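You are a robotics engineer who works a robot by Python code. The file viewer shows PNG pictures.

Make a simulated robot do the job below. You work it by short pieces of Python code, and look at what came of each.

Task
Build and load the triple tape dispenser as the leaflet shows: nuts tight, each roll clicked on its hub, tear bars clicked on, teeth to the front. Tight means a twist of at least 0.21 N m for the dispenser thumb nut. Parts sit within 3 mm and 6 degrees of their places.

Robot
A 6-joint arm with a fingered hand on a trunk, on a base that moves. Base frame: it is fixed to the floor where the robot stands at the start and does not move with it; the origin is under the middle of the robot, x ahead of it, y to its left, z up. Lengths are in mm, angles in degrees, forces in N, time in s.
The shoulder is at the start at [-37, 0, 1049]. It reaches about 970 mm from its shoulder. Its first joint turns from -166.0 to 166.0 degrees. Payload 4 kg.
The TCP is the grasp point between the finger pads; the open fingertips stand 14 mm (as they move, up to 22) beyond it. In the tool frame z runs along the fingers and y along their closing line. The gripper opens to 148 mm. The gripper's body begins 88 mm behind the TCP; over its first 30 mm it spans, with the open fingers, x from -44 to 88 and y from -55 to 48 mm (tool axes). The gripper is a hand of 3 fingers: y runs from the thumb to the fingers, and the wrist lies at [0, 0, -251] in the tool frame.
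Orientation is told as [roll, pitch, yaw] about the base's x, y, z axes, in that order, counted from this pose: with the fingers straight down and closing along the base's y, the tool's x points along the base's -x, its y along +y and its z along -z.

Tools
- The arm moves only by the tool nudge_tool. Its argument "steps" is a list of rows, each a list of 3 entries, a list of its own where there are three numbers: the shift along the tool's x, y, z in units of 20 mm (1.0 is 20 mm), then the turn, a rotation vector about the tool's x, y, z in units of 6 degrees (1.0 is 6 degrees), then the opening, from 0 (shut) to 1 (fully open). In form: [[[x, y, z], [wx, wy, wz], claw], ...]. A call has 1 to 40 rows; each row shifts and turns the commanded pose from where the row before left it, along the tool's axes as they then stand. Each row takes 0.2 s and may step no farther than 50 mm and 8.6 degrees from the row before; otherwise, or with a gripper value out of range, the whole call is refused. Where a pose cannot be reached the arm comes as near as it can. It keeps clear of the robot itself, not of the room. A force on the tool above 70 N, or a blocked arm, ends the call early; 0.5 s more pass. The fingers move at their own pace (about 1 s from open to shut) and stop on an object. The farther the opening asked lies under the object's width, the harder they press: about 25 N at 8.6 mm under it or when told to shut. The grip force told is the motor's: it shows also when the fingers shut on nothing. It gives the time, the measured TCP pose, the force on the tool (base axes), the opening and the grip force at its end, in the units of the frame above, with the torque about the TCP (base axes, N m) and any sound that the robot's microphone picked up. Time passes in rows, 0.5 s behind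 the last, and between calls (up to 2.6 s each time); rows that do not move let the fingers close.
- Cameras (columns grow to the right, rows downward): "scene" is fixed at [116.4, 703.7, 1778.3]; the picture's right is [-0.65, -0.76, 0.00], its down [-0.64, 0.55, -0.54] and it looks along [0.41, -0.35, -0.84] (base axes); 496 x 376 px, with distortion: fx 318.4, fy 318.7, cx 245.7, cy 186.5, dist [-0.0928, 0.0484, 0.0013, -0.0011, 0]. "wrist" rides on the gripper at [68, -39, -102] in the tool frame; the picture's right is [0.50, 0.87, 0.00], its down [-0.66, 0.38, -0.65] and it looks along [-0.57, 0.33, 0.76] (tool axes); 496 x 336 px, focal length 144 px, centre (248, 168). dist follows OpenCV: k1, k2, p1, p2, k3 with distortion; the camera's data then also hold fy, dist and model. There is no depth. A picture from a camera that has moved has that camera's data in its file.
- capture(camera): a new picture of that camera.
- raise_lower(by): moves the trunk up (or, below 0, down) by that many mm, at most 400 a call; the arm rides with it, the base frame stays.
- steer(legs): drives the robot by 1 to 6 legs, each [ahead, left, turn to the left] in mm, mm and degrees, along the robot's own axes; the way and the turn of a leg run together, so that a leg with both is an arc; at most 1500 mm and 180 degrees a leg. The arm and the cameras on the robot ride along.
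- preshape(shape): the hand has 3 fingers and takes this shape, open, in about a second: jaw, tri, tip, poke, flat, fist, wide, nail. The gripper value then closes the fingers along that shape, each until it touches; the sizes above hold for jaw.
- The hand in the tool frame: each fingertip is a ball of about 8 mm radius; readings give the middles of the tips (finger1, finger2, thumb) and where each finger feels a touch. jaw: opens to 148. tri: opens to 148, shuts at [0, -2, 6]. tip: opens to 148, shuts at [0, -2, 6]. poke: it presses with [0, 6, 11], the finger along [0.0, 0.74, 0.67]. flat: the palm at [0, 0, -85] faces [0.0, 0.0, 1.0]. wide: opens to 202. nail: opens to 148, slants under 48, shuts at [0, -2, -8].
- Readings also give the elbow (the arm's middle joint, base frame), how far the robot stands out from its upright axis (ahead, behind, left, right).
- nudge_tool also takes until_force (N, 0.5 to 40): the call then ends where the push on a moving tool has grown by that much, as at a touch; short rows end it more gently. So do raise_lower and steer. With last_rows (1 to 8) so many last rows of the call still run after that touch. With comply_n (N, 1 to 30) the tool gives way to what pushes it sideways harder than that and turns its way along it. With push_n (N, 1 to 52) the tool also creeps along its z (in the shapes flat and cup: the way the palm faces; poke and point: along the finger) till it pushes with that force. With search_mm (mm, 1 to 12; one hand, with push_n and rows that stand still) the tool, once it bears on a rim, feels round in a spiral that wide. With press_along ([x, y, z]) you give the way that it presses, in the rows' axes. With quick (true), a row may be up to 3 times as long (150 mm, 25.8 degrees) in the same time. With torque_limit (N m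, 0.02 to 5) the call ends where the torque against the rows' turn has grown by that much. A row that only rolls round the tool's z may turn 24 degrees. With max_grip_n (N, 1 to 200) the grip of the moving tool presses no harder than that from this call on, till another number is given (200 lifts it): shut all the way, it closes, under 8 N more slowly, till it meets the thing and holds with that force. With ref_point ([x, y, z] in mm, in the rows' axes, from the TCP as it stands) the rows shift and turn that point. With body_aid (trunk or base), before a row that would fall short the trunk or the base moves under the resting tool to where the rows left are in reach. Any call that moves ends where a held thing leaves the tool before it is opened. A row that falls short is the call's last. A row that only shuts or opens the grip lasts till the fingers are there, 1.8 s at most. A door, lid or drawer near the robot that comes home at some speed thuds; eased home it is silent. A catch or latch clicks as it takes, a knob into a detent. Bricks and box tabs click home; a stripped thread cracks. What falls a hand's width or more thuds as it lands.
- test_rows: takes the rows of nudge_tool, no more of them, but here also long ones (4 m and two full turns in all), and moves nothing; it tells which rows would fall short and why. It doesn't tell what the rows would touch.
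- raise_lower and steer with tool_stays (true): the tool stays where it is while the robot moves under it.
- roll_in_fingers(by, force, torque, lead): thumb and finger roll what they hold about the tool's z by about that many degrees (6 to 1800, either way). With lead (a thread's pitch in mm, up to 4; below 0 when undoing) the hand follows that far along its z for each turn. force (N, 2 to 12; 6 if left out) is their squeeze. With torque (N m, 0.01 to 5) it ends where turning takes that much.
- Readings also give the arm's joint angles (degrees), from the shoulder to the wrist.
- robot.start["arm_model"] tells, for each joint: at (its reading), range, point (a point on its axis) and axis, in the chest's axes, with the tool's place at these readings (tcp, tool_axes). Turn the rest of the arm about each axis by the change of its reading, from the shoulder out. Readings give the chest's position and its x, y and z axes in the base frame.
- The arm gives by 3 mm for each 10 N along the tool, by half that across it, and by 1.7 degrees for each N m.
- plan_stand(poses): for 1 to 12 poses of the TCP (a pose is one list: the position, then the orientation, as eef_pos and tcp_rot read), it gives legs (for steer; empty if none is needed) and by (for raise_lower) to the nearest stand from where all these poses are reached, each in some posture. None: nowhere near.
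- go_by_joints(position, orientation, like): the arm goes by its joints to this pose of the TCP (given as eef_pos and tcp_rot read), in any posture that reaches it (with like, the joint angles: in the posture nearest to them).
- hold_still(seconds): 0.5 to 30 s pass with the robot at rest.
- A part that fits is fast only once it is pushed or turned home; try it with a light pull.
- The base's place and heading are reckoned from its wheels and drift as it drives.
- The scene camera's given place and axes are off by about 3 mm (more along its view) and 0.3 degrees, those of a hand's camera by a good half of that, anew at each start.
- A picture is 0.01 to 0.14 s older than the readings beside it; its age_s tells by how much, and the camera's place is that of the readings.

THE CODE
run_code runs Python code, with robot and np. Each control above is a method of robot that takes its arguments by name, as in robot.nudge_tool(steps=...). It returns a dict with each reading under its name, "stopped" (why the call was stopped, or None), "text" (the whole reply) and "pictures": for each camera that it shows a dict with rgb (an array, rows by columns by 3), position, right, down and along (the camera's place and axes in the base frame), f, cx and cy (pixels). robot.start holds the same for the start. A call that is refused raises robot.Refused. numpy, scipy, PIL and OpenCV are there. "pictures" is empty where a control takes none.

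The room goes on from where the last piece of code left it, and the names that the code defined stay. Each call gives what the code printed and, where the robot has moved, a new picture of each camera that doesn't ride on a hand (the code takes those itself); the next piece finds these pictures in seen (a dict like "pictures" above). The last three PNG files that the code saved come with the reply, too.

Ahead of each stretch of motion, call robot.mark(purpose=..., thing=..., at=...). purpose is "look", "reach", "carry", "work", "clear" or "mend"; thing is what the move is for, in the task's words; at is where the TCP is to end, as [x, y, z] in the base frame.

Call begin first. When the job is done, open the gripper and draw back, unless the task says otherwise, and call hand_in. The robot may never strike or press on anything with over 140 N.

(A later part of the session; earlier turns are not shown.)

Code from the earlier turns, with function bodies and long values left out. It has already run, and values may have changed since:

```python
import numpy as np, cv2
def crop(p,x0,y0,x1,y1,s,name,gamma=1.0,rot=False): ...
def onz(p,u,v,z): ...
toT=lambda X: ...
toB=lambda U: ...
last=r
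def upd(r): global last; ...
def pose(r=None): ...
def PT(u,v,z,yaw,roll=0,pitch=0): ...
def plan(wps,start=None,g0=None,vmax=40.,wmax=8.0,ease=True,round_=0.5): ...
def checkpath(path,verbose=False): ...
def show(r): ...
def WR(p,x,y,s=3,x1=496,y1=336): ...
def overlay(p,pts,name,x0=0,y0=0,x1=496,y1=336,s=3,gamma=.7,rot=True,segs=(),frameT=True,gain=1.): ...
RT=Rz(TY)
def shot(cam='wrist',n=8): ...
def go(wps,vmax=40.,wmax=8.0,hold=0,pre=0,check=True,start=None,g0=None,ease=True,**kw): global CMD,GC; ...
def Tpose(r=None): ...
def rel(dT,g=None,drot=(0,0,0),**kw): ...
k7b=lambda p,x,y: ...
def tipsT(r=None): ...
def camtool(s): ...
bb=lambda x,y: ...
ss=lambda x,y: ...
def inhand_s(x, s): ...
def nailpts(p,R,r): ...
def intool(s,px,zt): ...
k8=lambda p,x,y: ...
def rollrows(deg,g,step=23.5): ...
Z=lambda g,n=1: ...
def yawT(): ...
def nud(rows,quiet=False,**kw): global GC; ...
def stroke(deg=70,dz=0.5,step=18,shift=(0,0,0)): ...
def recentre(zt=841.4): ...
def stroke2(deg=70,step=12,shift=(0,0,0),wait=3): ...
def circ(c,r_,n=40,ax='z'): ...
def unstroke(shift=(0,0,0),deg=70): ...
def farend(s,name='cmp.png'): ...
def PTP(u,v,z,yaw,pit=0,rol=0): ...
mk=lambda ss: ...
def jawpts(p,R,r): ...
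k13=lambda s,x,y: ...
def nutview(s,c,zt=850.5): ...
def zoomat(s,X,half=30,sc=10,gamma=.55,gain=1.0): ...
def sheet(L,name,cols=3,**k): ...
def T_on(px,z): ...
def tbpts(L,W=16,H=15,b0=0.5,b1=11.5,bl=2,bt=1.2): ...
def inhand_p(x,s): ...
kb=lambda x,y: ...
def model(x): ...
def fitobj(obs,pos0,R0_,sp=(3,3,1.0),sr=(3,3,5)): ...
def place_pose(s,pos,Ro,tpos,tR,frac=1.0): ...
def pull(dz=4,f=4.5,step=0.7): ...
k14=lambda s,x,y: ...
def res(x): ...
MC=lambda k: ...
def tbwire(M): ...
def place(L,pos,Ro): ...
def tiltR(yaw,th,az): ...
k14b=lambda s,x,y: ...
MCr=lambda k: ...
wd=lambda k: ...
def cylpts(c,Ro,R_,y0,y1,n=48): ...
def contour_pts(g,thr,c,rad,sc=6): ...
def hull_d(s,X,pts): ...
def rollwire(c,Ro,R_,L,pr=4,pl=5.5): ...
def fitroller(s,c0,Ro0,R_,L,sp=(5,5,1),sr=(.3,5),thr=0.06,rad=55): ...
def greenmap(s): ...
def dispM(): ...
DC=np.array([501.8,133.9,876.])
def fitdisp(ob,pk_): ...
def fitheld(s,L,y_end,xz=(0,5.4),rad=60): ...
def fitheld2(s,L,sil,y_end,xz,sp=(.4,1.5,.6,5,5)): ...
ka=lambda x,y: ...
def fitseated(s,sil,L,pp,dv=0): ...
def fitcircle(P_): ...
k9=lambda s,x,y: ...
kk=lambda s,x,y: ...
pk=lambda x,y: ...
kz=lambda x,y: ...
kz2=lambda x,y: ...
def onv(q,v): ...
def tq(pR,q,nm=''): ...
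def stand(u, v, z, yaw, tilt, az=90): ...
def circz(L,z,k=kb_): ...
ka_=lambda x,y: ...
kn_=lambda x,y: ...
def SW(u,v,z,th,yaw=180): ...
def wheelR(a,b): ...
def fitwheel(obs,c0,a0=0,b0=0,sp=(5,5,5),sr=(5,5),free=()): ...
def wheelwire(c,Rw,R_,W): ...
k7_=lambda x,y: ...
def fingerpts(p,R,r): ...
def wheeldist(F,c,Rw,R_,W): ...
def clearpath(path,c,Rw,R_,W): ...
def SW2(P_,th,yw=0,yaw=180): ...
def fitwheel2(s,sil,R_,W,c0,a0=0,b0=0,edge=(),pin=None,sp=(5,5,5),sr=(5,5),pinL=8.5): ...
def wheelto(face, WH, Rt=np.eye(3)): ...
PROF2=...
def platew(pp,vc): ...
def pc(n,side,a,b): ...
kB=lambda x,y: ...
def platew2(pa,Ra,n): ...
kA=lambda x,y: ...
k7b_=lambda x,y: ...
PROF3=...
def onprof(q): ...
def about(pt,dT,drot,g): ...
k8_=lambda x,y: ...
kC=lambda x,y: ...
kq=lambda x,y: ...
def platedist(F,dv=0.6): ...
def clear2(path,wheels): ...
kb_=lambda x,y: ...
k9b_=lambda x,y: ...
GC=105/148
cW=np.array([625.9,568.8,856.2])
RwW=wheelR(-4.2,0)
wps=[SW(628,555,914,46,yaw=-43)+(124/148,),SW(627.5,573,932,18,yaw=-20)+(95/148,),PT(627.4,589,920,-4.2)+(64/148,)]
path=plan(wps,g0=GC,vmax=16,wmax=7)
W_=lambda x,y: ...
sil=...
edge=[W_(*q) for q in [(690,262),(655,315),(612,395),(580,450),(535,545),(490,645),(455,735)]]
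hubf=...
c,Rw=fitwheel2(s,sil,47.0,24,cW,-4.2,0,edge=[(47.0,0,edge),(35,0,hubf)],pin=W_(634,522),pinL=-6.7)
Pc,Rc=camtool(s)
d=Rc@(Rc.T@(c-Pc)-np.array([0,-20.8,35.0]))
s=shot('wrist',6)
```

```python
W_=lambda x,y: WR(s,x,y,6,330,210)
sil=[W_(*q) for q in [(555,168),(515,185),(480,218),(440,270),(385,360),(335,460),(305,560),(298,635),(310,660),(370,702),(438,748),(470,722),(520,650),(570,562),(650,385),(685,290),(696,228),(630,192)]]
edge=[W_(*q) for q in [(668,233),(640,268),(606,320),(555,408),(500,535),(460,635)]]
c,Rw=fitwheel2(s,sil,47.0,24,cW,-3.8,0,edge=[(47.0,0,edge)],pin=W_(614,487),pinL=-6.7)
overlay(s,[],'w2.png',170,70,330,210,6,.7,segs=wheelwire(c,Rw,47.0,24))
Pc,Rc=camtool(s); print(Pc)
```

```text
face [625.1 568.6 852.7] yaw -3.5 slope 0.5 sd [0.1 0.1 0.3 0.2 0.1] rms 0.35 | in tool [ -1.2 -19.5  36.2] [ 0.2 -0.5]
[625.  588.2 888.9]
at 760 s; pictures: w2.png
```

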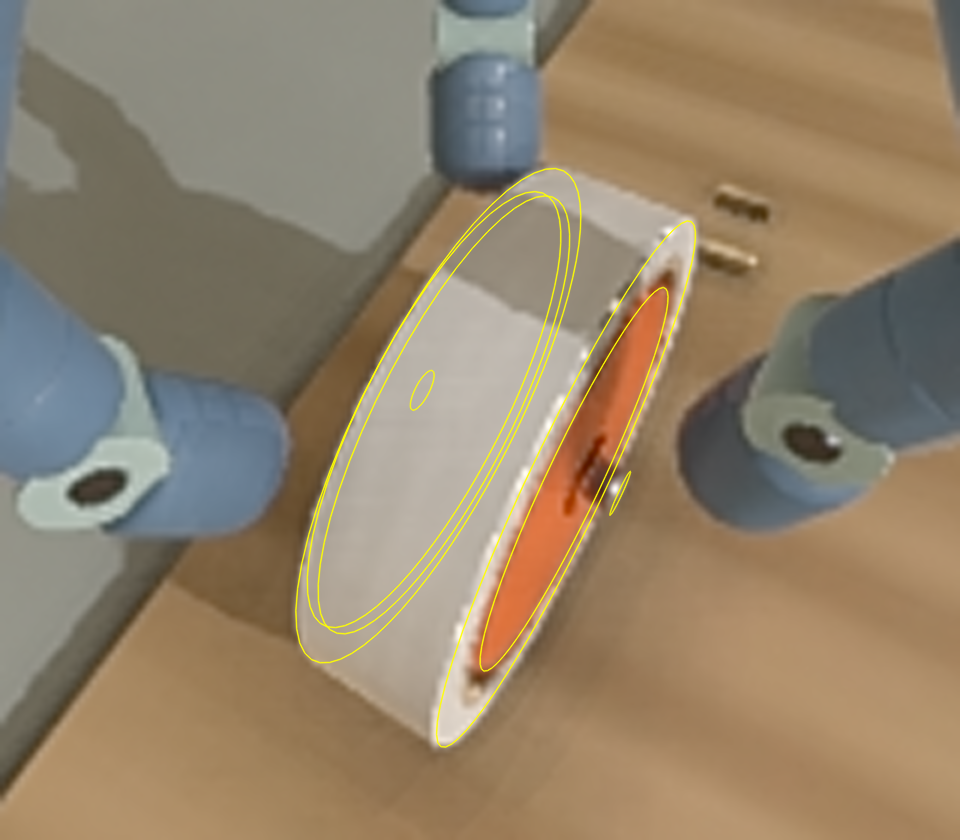

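```python
p,R=pose(); d_=(R.T@toB([1.0,0.7,0])/20).tolist()
rows=[[d_,[0,0,0],54/148]]+[[[0,0,0],[0,0,0],w/148] for w in (47,43,39,35,30,30)]
r=upd(robot.nudge_tool(steps=rows,max_grip_n=12)); GC=30/148; show(r)
s=shot('wrist',6); crop(s,0,0,496,336,2,'w.png',0.7,True)
crop(s,170,70,330,210,6,'w3.png',0.7,True)
```

```text
t 762.2 T: [627.5 590.3 888.3] rpyT [ 0.  -0.2 -3.7] F [-0.5 -0.2  0.4] M [-0.02, -0.03, 0.07] w 36.5 ff 12.1 q [-37.8, 31.2, 0.0, 90.3, -8.1, 50.7, -46.3]
    mean force: [-0.05, -0.06, -0.13]
    fingertips: [[15.0, 9.9, 3.2], [-13.6, 10.0, 3.0], [0.8, -26.0, 5.1]]
    touch: [[15.0, 3.7, 3.4], [-13.9, 4.6, 2.7], [0.1, -20.8, 4.8]]
    joints allow a turn about the tool's z of: [220.0, -120.0]
    stops so far: 1
at 762 s; pictures: scene, w.png, w3.png
```

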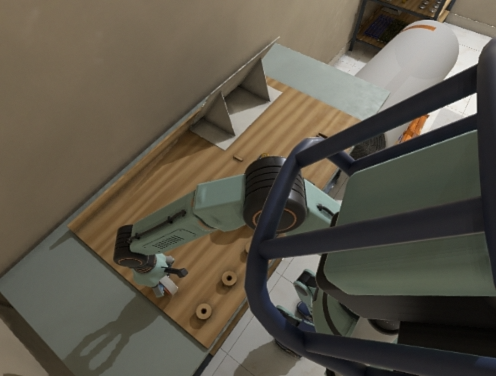

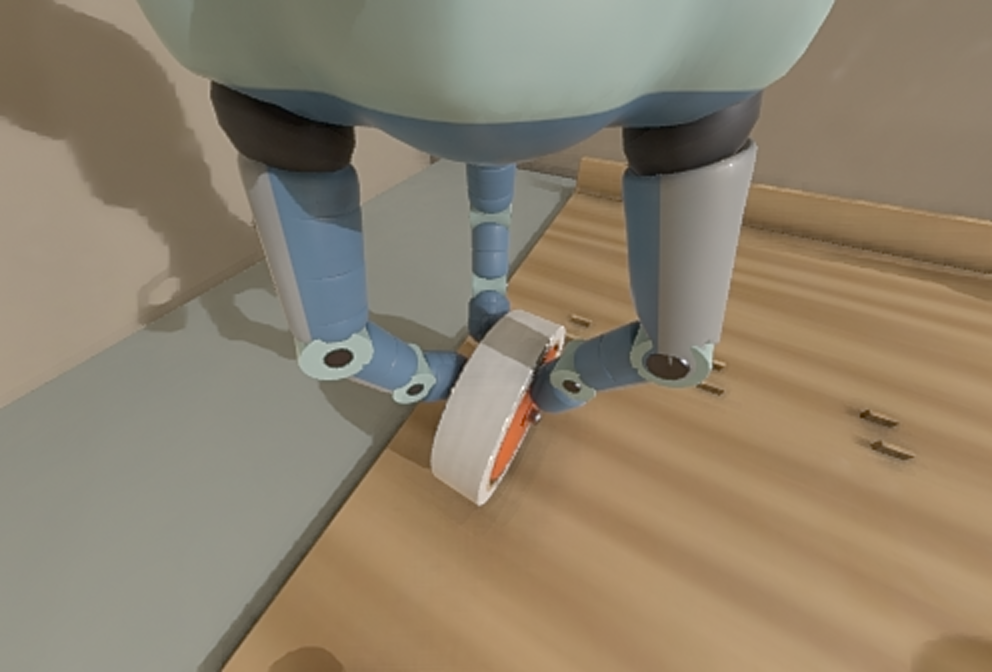

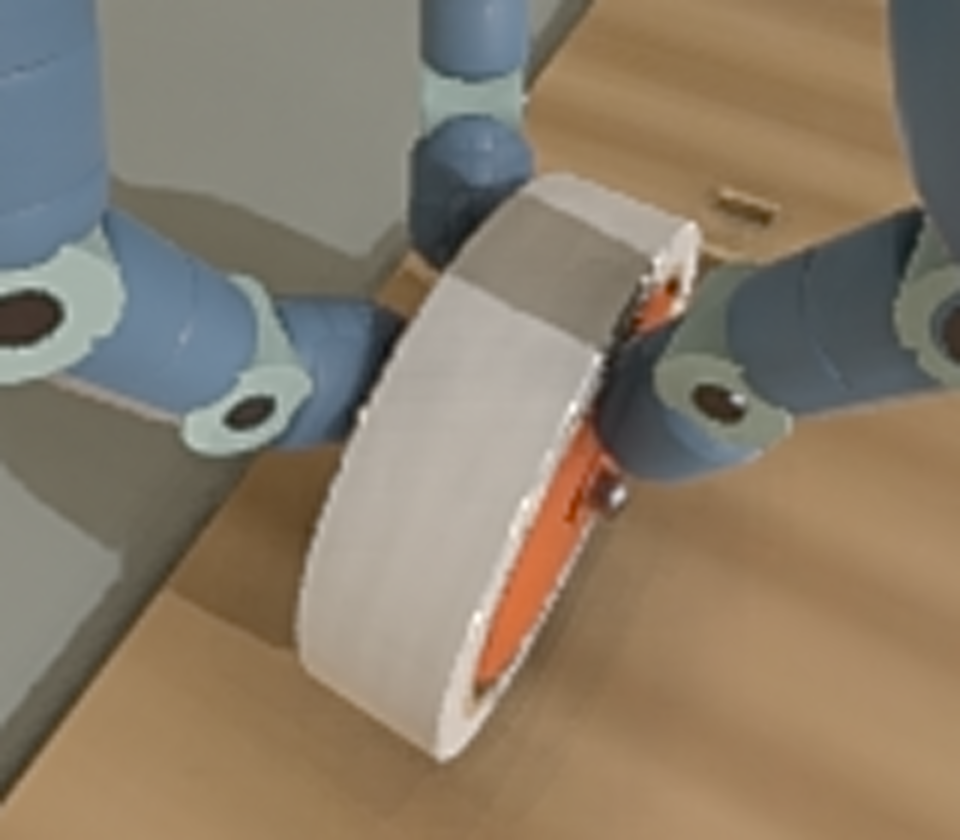

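```python
robot.mark(purpose='carry',thing='last white roll on its hub',at=toB([575.2,87.9,936]).tolist())
r=go([rel([0,-4,36])],vmax=12)
s=shot('wrist',6); crop(s,0,0,496,336,2,'w.png',0.7,True)
crop(s,170,70,330,210,6,'w3.png',0.7,True)
```

```text
rows 5 ik err 0.0 qmin [-37.9  27.9  89.6  -8.   51.1 -47. ] qmax [-37.9  30.6  90.5  -7.6  54.7 -46.4]
t 763.5 T: [627.  585.6 924.6] rpyT [ 0.1 -0.2 -3.7] F [-0.3 -0.  -1.3] M [-0.03, 0.02, 0.02] w 35.5 ff 12.4 q [-37.9, 28.0, 0.0, 89.4, -7.7, 54.8, -47.0]
    fingertips: [[13.5, 10.1, 2.4], [-12.1, 11.7, 1.7], [-0.1, -26.8, 4.7]]
    touch: [[12.8, 4.5, 4.0], [-11.8, 5.4, 2.4], [0.0, -20.7, 4.6]]
    joints allow a turn about the tool's z of: [220.0, -120.0]
    stops so far: 1
at 764 s; pictures: scene, w.png, w3.png
```

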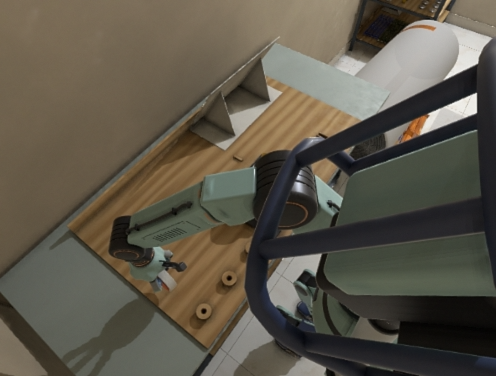

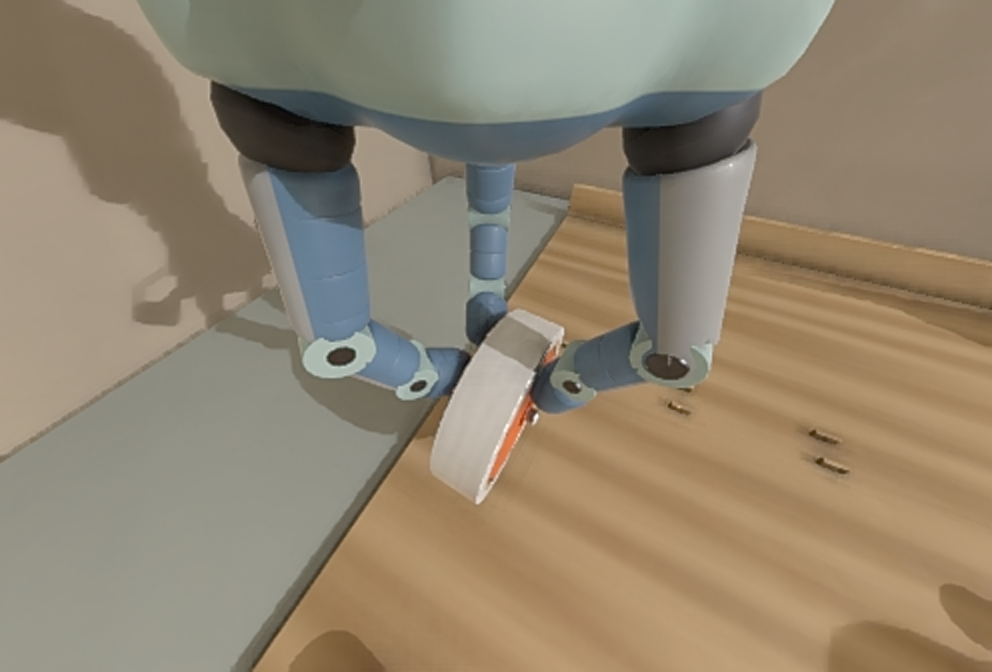

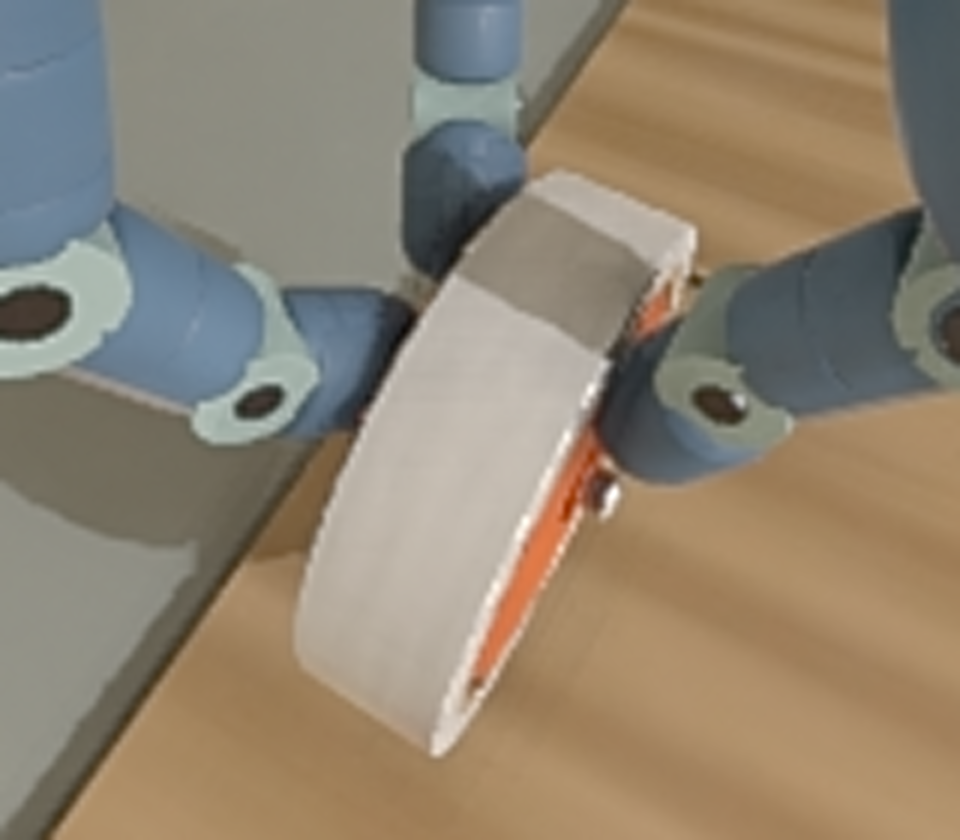

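```python
W_=lambda x,y: WR(s,x,y,6,330,210)
sil=[W_(*q) for q in [(560,169),(525,190),(490,228),(455,275),(400,355),(345,455),(310,560),(294,635),(305,662),(370,710),(436,756),(470,716),(520,630),(565,545),(690,262),(696,232),(630,198)]]
edge=[W_(*q) for q in [(660,272),(635,315),(595,385),(555,460),(520,535),(480,630),(445,720)]]
Pc,Rc=camtool(s); c0=Pc+Rc@[0,-19,36]
c,Rw=fitwheel2(s,sil,47.0,24,c0,-3.8,3,edge=[(47.0,0,edge)],pin=W_(607,498),pinL=-6.7)
overlay(s,[],'w2.png',170,70,330,210,6,.7,segs=wheelwire(c,Rw,47.0,24))
WH=(Rc.T@(c-Pc),Rc.T@Rw)
Ph,Rh=wheelto([575.2,67.35,1003],WH); print(toT(Ph),(RT.T@Rh).round(3))
```

```text
face [627.1 565.4 888.5] yaw -2.9 slope 3.6 sd [0.1 0.1 0.3 0.2 0.1] rms 0.32 | in tool [ -0.2 -19.5  36.4] [ 0.9 -3.6]
[ 575.1   89.2 1038.1] [[-1.   0.   0. ]
 [ 0.   1.  -0.1]
 [-0.  -0.1 -1. ]]
at 764 s; pictures: w2.png
```

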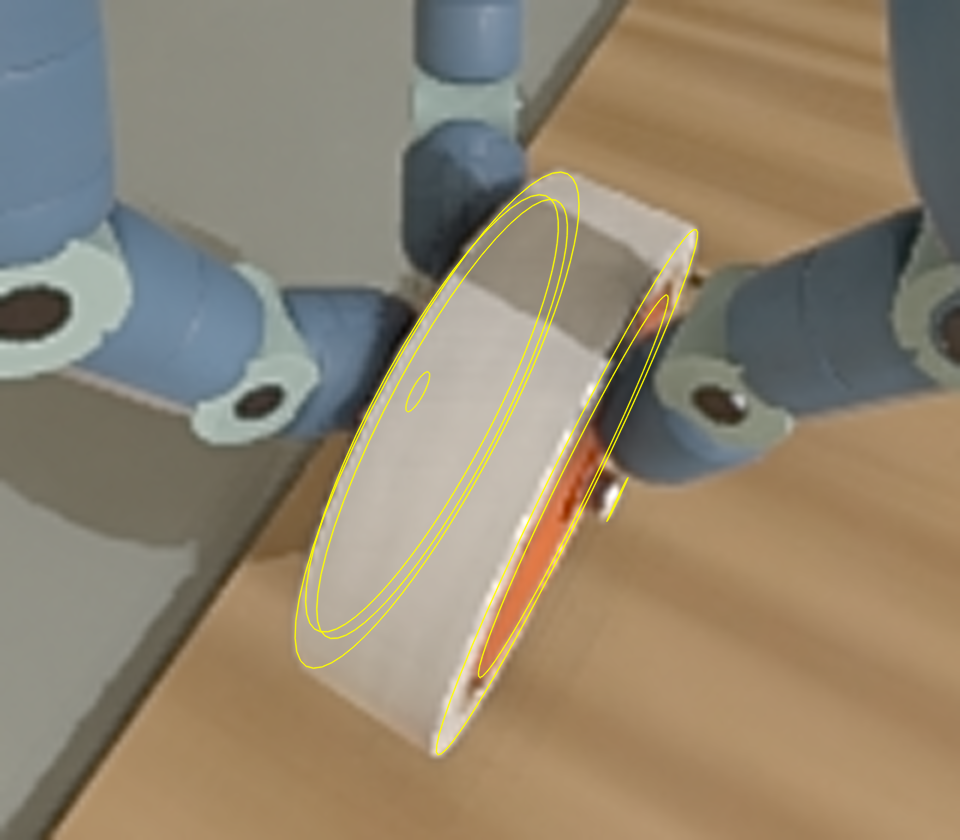

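```python
g=30/148
wps=[PT(618,520,990,-3)+(g,),PT(592,300,1040,-2)+(g,),PT(578,135,1044,-1)+(g,),PT(575.2,88,1034,-0.9)+(g,),PT(575.2,86.8,1006,-0.9)+(g,)]
path=plan(wps,g0=GC,vmax=30,wmax=6); print(checkpath(path))
for p,R,_ in path: print(toT(p).round(0),end=' ')
r=go(wps,vmax=30,wmax=6,until_force=None) if False else None
```

```text
rows 20 ik err 0.0 qmin [ -37.2   -0.2   90.8   -7.3   55.6 -118.8] qmax [ 24.9  25.6 109.    4.9  62.4 -48.1]
1.1147539852813458e-11
[626. 575. 938.] [623. 555. 962.] [620. 534. 982.] [617. 510. 994.] [ 613.  485. 1004.] [ 610.  457. 1013.] [ 606.  428. 1021.] [ 603.  398. 1028.] [ 599.  368. 1033.] [ 596.  338. 1037.] [ 593.  308. 1040.] [ 590.  279. 1041.] [ 587.  249. 1042.] [ 585.  220. 1043.] [ 582.  190. 1043.] [ 580.  161. 1044.] [ 578.  131. 1044.] [ 576.   96. 1039.] [ 575.   87. 1022.] [ 575.   87. 1006.]
at 764 s; pictures: none, as the robot has not moved
```

```python
r=go(wps,vmax=30,wmax=6)
s=shot('wrist',8); crop(s,0,0,496,336,2,'w.png',0.7,True)
crop(s,170,40,330,210,6,'w3.png',0.6,True)
```

```text
rows 20 ik err 0.0 qmin [ -37.2   -0.2   90.8   -7.3   55.6 -118.8] qmax [ 24.9  25.6 109.    4.9  62.4 -48.1]
t 767.9 T: [ 575.5   87.6 1008.4] rpyT [-0.3  0.  -1.1] F [-0.4  0.6 -0.7] M [-0.01, 0.0, 0.01] w 35.1 ff 11.8 q [24.4, 7.1, 0.0, 106.3, 4.6, 57.6, -117.9]
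    fingertips: [[12.4, 9.5, 2.4], [-10.9, 10.8, 1.4], [-0.1, -26.8, 4.7]]
    touch: [[10.7, 5.1, 2.7], [-10.5, 5.0, 3.4], [-0.1, -21.4, 4.6]]
    joints allow a turn about the tool's z of: [290.0, -50.0]
    stops so far: 1
at 768 s; pictures: scene, w.png, w3.png
```

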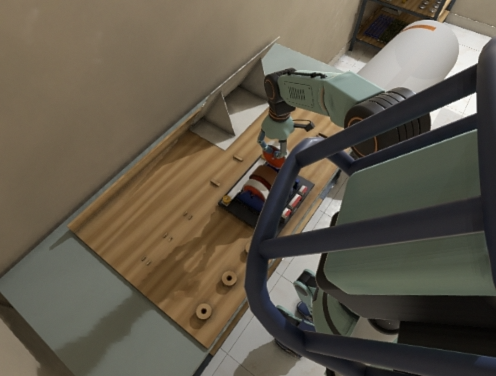

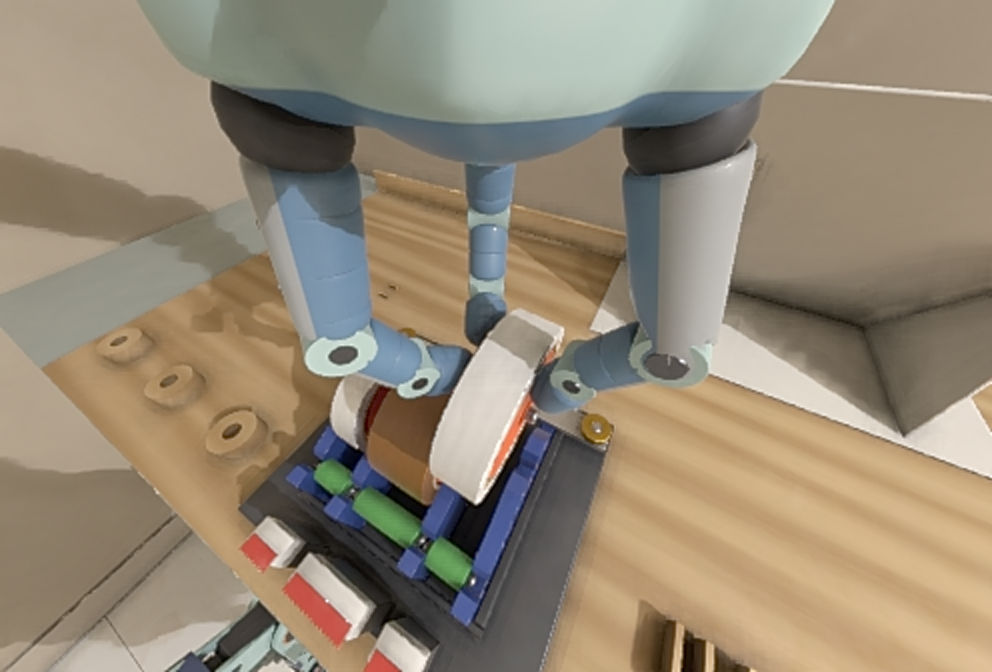

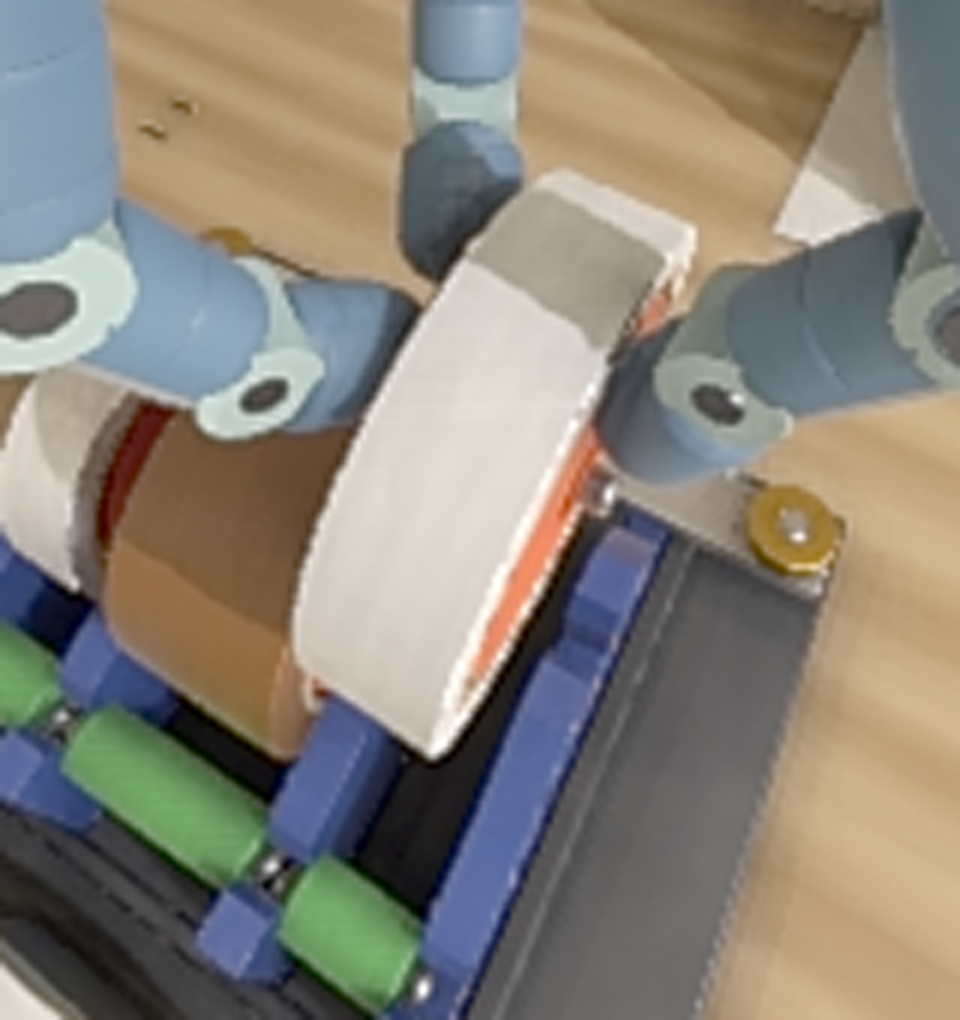

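```python
print(DC)
W_=lambda x,y: WR(s,x,y,6,330,210)
sil=[W_(*q) for q in [(560,169),(525,190),(490,228),(455,277),(400,355),(345,455),(310,560),(294,635),(305,664),(370,712),(436,758),(470,718),(520,632),(565,546),(690,262),(696,232),(630,198)]]
edge=[W_(*q) for q in [(660,272),(635,317),(595,387),(555,462),(518,535),(478,630),(443,720)]]
Pc,Rc=camtool(s); c0=Pc+Rc@[0,-19,36]
c,Rw=fitwheel2(s,sil,47.0,24,c0,0,3,edge=[(47.0,0,edge)],pin=W_(607,498),pinL=-6.7)
segs=wheelwire(c,Rw,47.0,24)[:2]
for v in (59.5,101.2): segs+=list(platew(DC,v))
overlay(s,[],'w2.png',190,10,330,150,7,.6,segs=segs)
crop(s,190,10,330,150,7,'w3.png',0.6,True)
print(Pc)
```

```text
[501.8 133.9 876. ]
face [574.6  65.9 972.1] yaw -0.4 slope 3.4 sd [0.1 0.1 0.3 0.2 0.1] rms 0.34 | in tool [  0.  -19.6  36.3] [ 0.8 -3.6]
[ 575.    85.7 1008.4]
at 768 s; pictures: w2.png, w3.png
```

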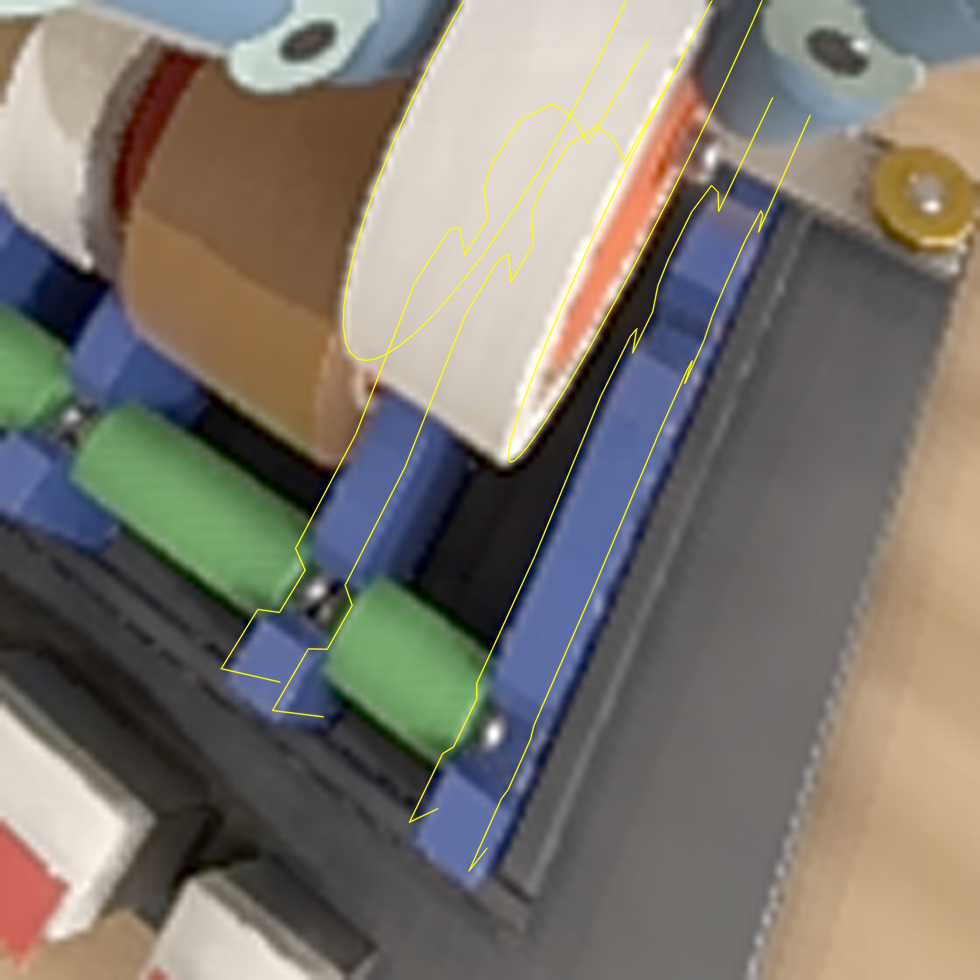

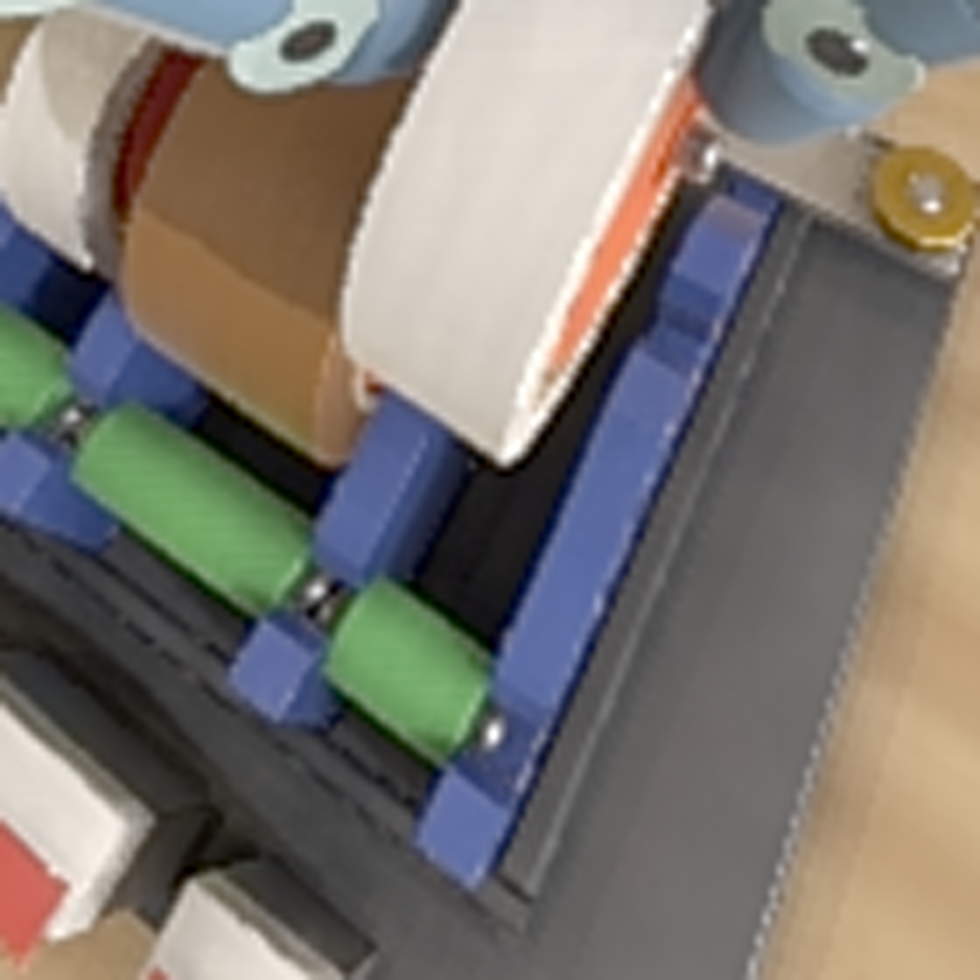

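```python
W7=lambda x,y: WR(s,x,y,7,330,150)
print(PROF2); print(PROF3)
print('p1 inner',[onprof(W7(*q)).round(1) for q in [(680,243),(668,268),(632,352),(612,390),(560,510),(515,625),(497,672),(432,810),(418,843)]])
print('p1 outer',[onprof(W7(*q)).round(1) for q in [(748,245),(725,300),(683,385),(665,440),(600,600),(562,680),(545,705),(503,810),(475,880)]])
print('p2 inner',[onprof(W7(*q)).round(1) for q in [(440,425),(410,475),(385,520),(355,570),(300,670),(278,715)]])
print('p2 outer',[onprof(W7(*q)).round(1) for q in [(380,400),(345,470),(318,530),(232,672)]])
for q in [(668,268),(632,352),(705,213)]: print('z910',toT(onz(*W7(*q),910)).round(1))
print('nut',toT(onz(*W7(922,195),846)).round(1))
```

```text
[[-87.    0. ]
 [-87.   50. ]
 [-77.   50. ]
 [-76.   34. ]
 [-68.   34. ]
 [-66.   50. ]
 [-45.   57. ]
 [-20.   80. ]
 [ -8.   80. ]
 [ -4.8  75. ]
 [ -4.8  59. ]
 [  4.8  59. ]
 [  4.8  75. ]
 [  9.   80. ]
 [ 20.   80. ]
 [ 34.   65. ]
 [ 45.   39. ]
 [ 54.    8. ]
 [ 94.5   8. ]]
[[-87.   50. ]
 [-77.   50. ]
 [-66.   50. ]
 [-45.   58. ]
 [-19.   84. ]
 [ -9.   84. ]
 [  9.   84. ]
 [ 19.   84. ]
 [ 34.   67. ]
 [ 45.   40. ]
 [ 55.    8. ]
 [ 94.5   8. ]]
p1 inner [array([584.9,  64.4, 909.9]), array([579.3,  64.3, 910. ]), array([562.1,  63.5, 910. ]), array([554.8,  63.8, 909.2]), array([536.3,  64.3, 890.7]), array([518. ,  63.5, 879.5]), array([510.7,  63. , 876.8]), array([489.7,  62.9, 876. ]), array([485.2,  62.7, 875.9])]
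p1 outer [array([591.2,  52.4, 909.9]), array([579.2,  52.2, 910. ]), array([561.6,  52.8, 910. ]), array([552.7,  51.9, 907.1]), array([528.6,  51.6, 883.6]), array([515.4,  52.1, 878.6]), array([511. ,  53.1, 876.9]), array([495.6,  52.4, 875.9]), array([486.2,  52. , 876. ])]
p2 inner [array([537.1,  91.5, 891.5]), array([528. ,  93.4, 883.4]), array([519.7,  93.9, 880.2]), array([510.4,  94.8, 876.7]), array([493.4,  94.5, 875.9]), array([486.6,  93.9, 875.9])]
p2 outer [array([535.2, 104.8, 889.6]), array([522.6, 105.5, 881.3]), array([512.1, 104.8, 877.3]), array([487.2, 105.1, 875.9])]
z910 [579.3  64.3 910. ]
z910 [562.1  63.5 910. ]
z910 [592.9  62.5 910. ]
nut [653.5  18.2 846. ]
at 768 s; pictures: none, as the robot has not moved
```

```python
g=30/148
w1=about(c,[572.8-c[0],65.75-c[1],964-c[2]],(-3.4,0,0.4),g)
w2=about(c,[572.8-c[0],65.75-c[1],940-c[2]],(-3.4,0,0.4),g)
print(toT(w1[0]),toT(w2[0]))
r=go([w1,w2],vmax=5,wmax=2,until_force=2)
s=shot('wrist',8); crop(s,0,0,496,336,2,'w.png',0.7,True)
crop(s,170,40,330,210,6,'w3.png',0.6,True)
```

```text
[573.6  89.6 999.1] [573.6  89.6 975.1]
rows 8 ik err 0.0 qmin [  22.2    6.3  107.3    0.5   50.3 -117.1] qmax [  23.9    8.   110.9    3.5   56.6 -114. ]
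t 770.0 T: [574.9  88.  975.1] rpyT [-3.7  0.1 -0.6] F [-0.7 -0.  -1.1] M [0.02, 0.01, 0.03] w 34.2 ff 12.1 q [22.0, 8.2, 0.0, 110.6, 0.4, 50.6, -113.8]
    fingertips: [[10.9, 9.5, 2.0], [-11.6, 9.7, 2.2], [-0.1, -26.8, 4.7]]
    touch: [[11.7, 5.2, 2.7], [-10.8, 5.1, 3.4], [0.2, -21.2, 5.4]]
    joints allow a turn about the tool's z of: [280.0, -50.0]
    stops so far: 1
at 770 s; pictures: scene, w.png, w3.png
```

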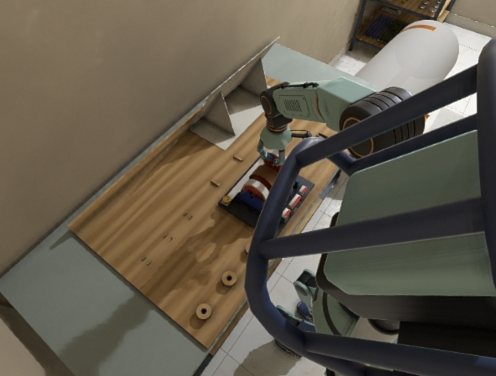

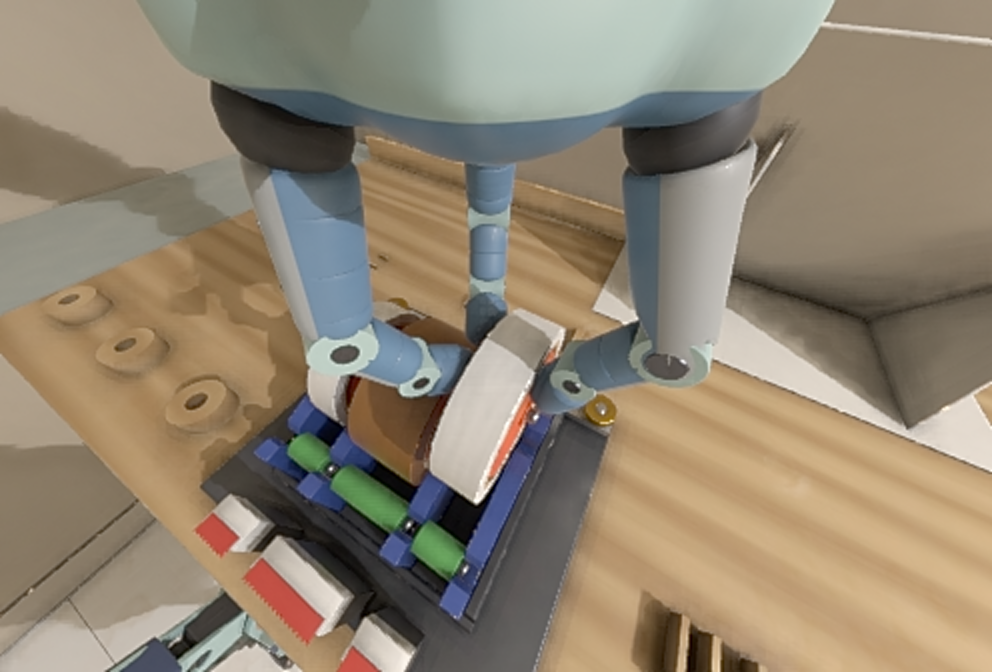

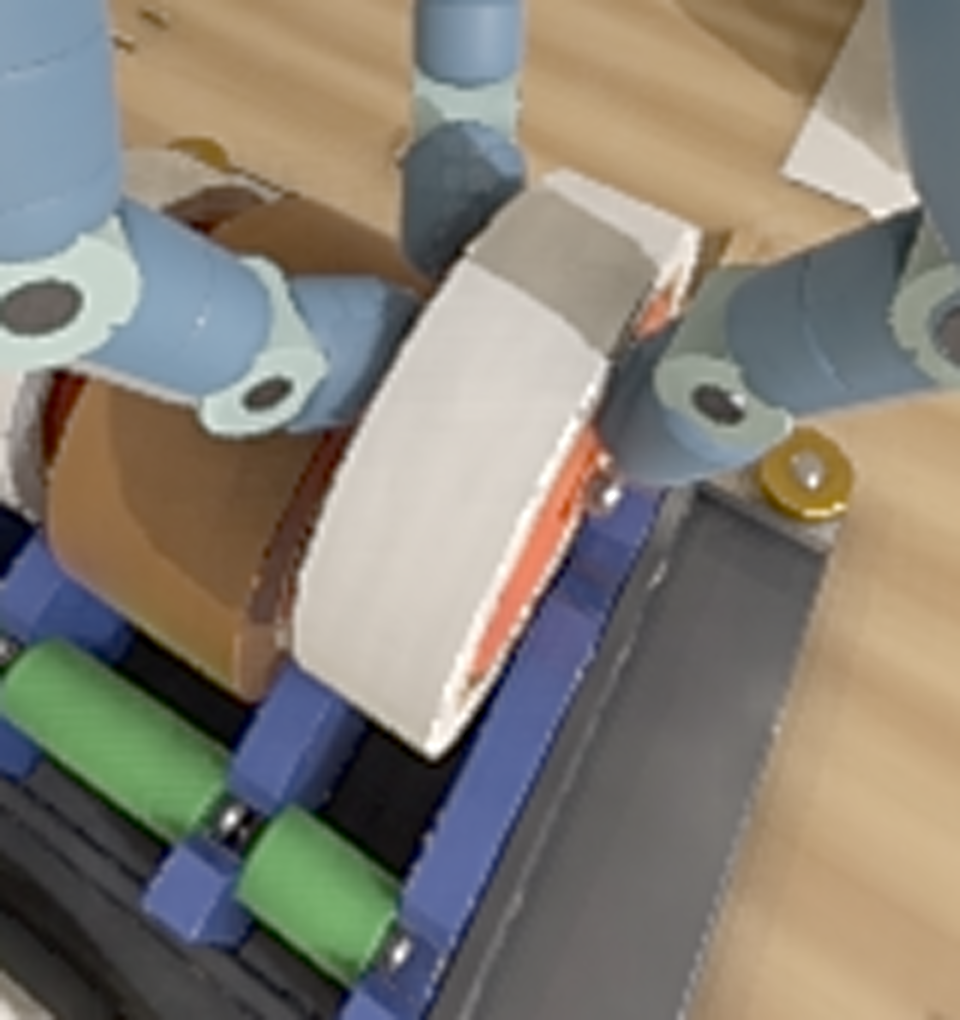

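```python
W_=lambda x,y: WR(s,x,y,6,330,210)
sil=[W_(*q) for q in [(560,169),(525,190),(490,228),(455,277),(400,355),(345,455),(310,560),(293,635),(303,664),(370,712),(434,760),(468,718),(520,632),(565,546),(692,262),(699,232),(630,198)]]
edge=[W_(*q) for q in [(662,272),(636,317),(595,387),(555,462),(517,535),(476,630),(441,720)]]
Pc,Rc=camtool(s); c0=Pc+Rc@[0,-19,36]
c,Rw=fitwheel2(s,sil,47.0,24,c0,0,0,edge=[(47.0,0,edge)],pin=W_(609,497),pinL=-6.7)
print(Pc, toT(s['position']))
crop(s,200,60,270,140,12,'w3.png',0.6,True)
print('p1 inner',[onprof(W_(*q)).round(1) for q in [(548,598),(500,690),(440,825),(405,905),(345,1000)]])
print('p1 outer',[onprof(W_(*q)).round(1) for q in [(600,622),(575,670),(520,785),(470,895),(450,945)]])
print('p2 inner',[onprof(W_(*q)).round(1) for q in [(335,700),(305,745),(275,795),(215,895),(192,938)]])
print('p2 outer',[onprof(W_(*q)).round(1) for q in [(285,665),(258,715),(232,765),(145,900)]])
```

```text
face [573.4  66.  941.7] yaw -0.3 slope -0.2 sd [0.1 0.1 0.3 0.2 0.1] rms 0.33 | in tool [  0.2 -19.8  36. ] [ 0.4 -3.6]
[573.9  88.1 976.4] [ 507.1   55.5 1080.6]
p1 inner [array([563.7,  63.3, 910. ]), array([546.9,  63.9, 901.3]), array([524.7,  63.2, 882.2]), array([511.3,  62.5, 877. ]), array([494.7,  64.4, 875.9])]
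p1 outer [array([564.8,  52.8, 910. ]), array([555. ,  53.2, 909.4]), array([536.8,  53.1, 891.3]), array([518.4,  52.7, 879.8]), array([510.4,  52.2, 876.7])]
p2 inner [array([531.7,  92.5, 886.2]), array([522.7,  93.7, 881.4]), array([513.1,  94.2, 877.7]), array([494.9,  94.1, 875.9]), array([488. ,  93.6, 875.9])]
p2 outer [array([531.9, 105.1, 886.3]), array([522.3, 105.2, 881.2]), array([512.8, 104.8, 877.6]), array([488. , 104.8, 876. ])]
at 770 s; pictures: w3.png
```

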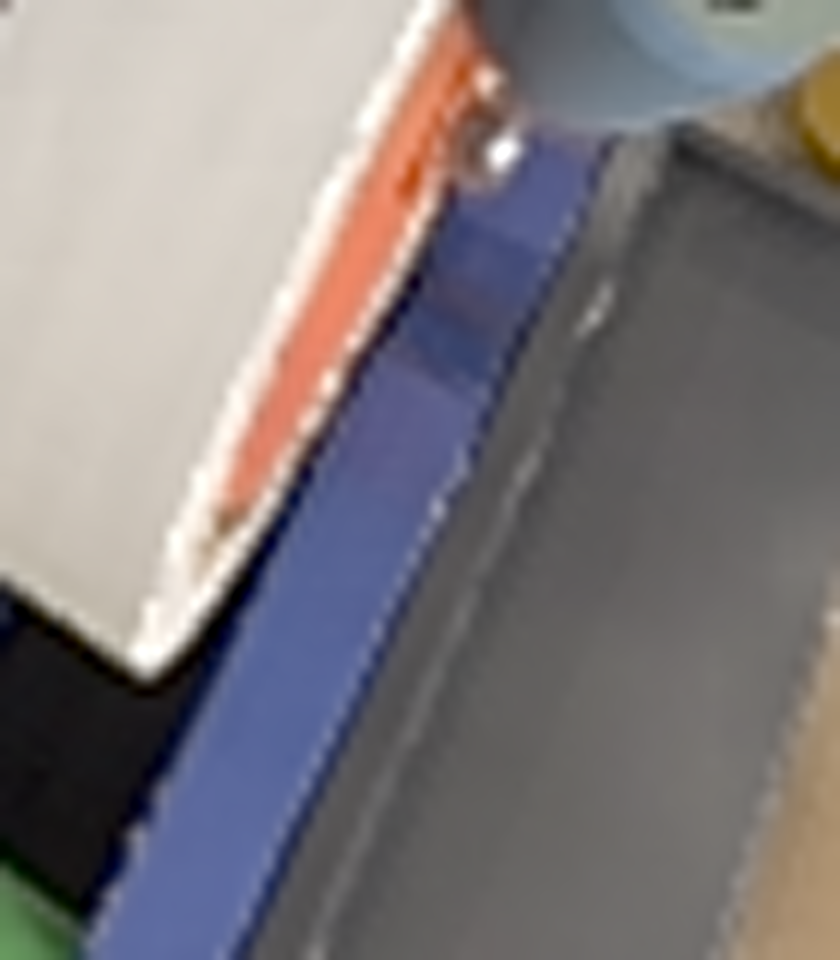

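```python
W12=lambda x,y: WR(s,x,y,12,270,140)
for z in (906,910):
    print(z,[toT(onz(*W12(*q),z)).round(1) for q in [(465,215),(545,260),(385,350),(478,400)]])
print('pin',onv(W12(490,150),c[1]-6).round(1))
Pn,Rn=Tpose()
tips=np.array(last['fingertips']); print(tipsT())
for dz in (20,30,35,40,45):
    F=fingerpts(Pc+[0,0,-dz],Rc,23); print(dz,Pc[2]-dz,round(float(wheeldist(F,np.array([572.5,108.2,889]),np.eye(3),51.7,48)),1),platedist(F,-1.6))
```

```text
906 [array([582.5,  62.1, 906. ]), array([582.4,  53. , 906. ]), array([566. ,  63.1, 906. ]), array([566.4,  53.1, 906. ])]
910 [array([580.7,  61.9, 910. ]), array([580.7,  53. , 910. ]), array([564.7,  62.9, 910. ]), array([565.1,  53.1, 910. ])]
pin [558.6  60.  972.6]
[[564.1  97.5 972.5]
 [586.6  97.4 972.3]
 [574.7  60.9 972.1]]
20 956.3994121265216 5.1 [32.4 30.2 62.  99.5]
30 946.3994121265216 -0.5 [22.5 20.2 57.  95.7]
35 941.3994121265216 -2.2 [17.5 15.2 55.  93.8]
40 936.3994121265216 -3.9 [12.5 10.2 53.  91.7]
45 931.3994121265216 -5.4 [ 7.5  5.2 51.2 89.9]
at 770 s; pictures: none, as the robot has not moved
```

```python
r=go([rel([0.3,-0.2,-40],g)],vmax=4,until_force=2)
s=shot('wrist',8); crop(s,0,0,496,336,2,'w.png',0.7,True)
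crop(s,170,40,330,210,6,'w3.png',0.6,True)
```

```text
rows 12 ik err 0.0 qmin [  21.9    8.5  110.5    0.4   44.6 -114.2] qmax [  22.3   11.9  112.8    0.4   50.3 -113.8]
t 773.0 T: [572.6  88.6 938.9] rpyT [-3.7  0.1 -0.6] F [-0.5  0.3  0.4] M [0.03, -0.01, 0.0] w 35.0 ff 12.0 q [21.8, 11.5, 0.0, 112.8, 0.3, 45.0, -113.6]
    fingertips: [[11.1, 11.1, 2.2], [-10.6, 11.7, 1.9], [0.0, -25.5, 5.1]]
    touch: [[11.5, 4.5, 3.0], [-10.4, 4.3, 3.4], [-0.1, -21.6, 4.8]]
    joints allow a turn about the tool's z of: [280.0, -60.0]
    stops so far: 1
    stopped in row 12: the force on the tool changed by as much as was asked; the commanded pose now lies on the row's line, as far along as the tool got
at 773 s; pictures: scene, w.png, w3.png
```

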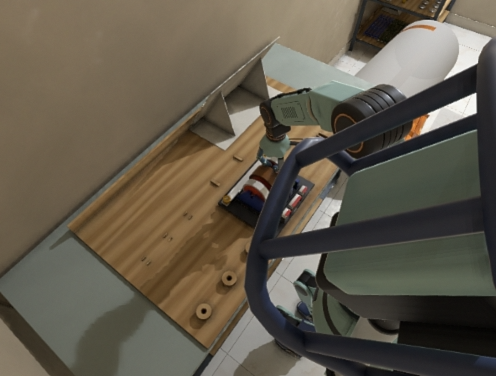

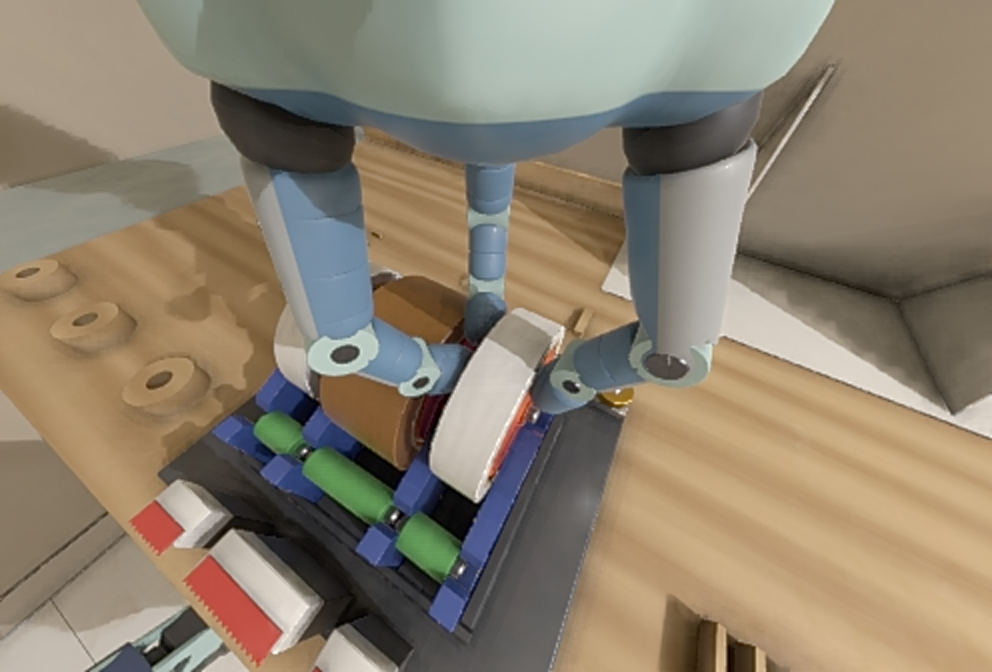

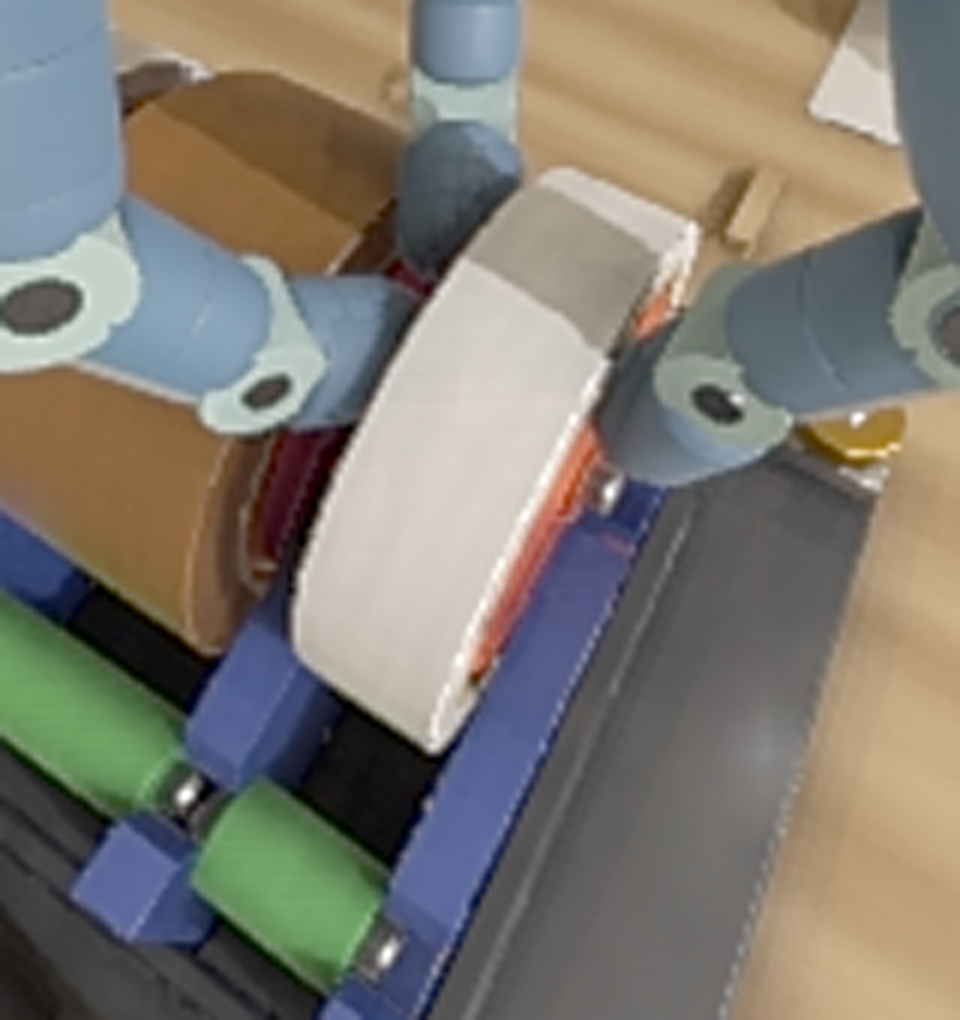

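```python
W_=lambda x,y: WR(s,x,y,6,330,210)
sil=[W_(*q) for q in [(560,166),(525,189),(490,228),(455,277),(400,355),(345,455),(310,558),(293,632),(303,660),(370,709),(432,756),(466,716),(692,258),(699,228),(630,195)]]
edge=[W_(*q) for q in [(662,270),(636,317),(595,387),(555,462),(517,535),(476,630),(441,720)]]
Pc,Rc=camtool(s); c0=Pc+Rc@[0,-19,36]
c,Rw=fitwheel2(s,sil,47.0,24,c0,0,0,edge=[(47.0,0,edge)],pin=W_(611,492),pinL=-6.7)
print(Pc)
crop(s,205,95,255,145,18,'w3.png',0.6,True)
for z in (906,910): print(z,[toT(onz(*W_(*q),z)).round(1) for q in [(582,522),(632,550)]])
```

```text
face [573.9  65.9 905.6] yaw -0.1 slope 0.4 sd [0.1 0.2 0.3 0.2 0.2] rms 0.36 | in tool [ -0.1 -19.5  35.8] [ 0.5 -4.1]
[574.   87.6 940.1]
906 [array([566.8,  62.1, 906. ]), array([566.8,  53.1, 906. ])]
910 [array([565.1,  61.9, 910. ]), array([565.1,  53.1, 910. ])]
at 773 s; pictures: w3.png
```

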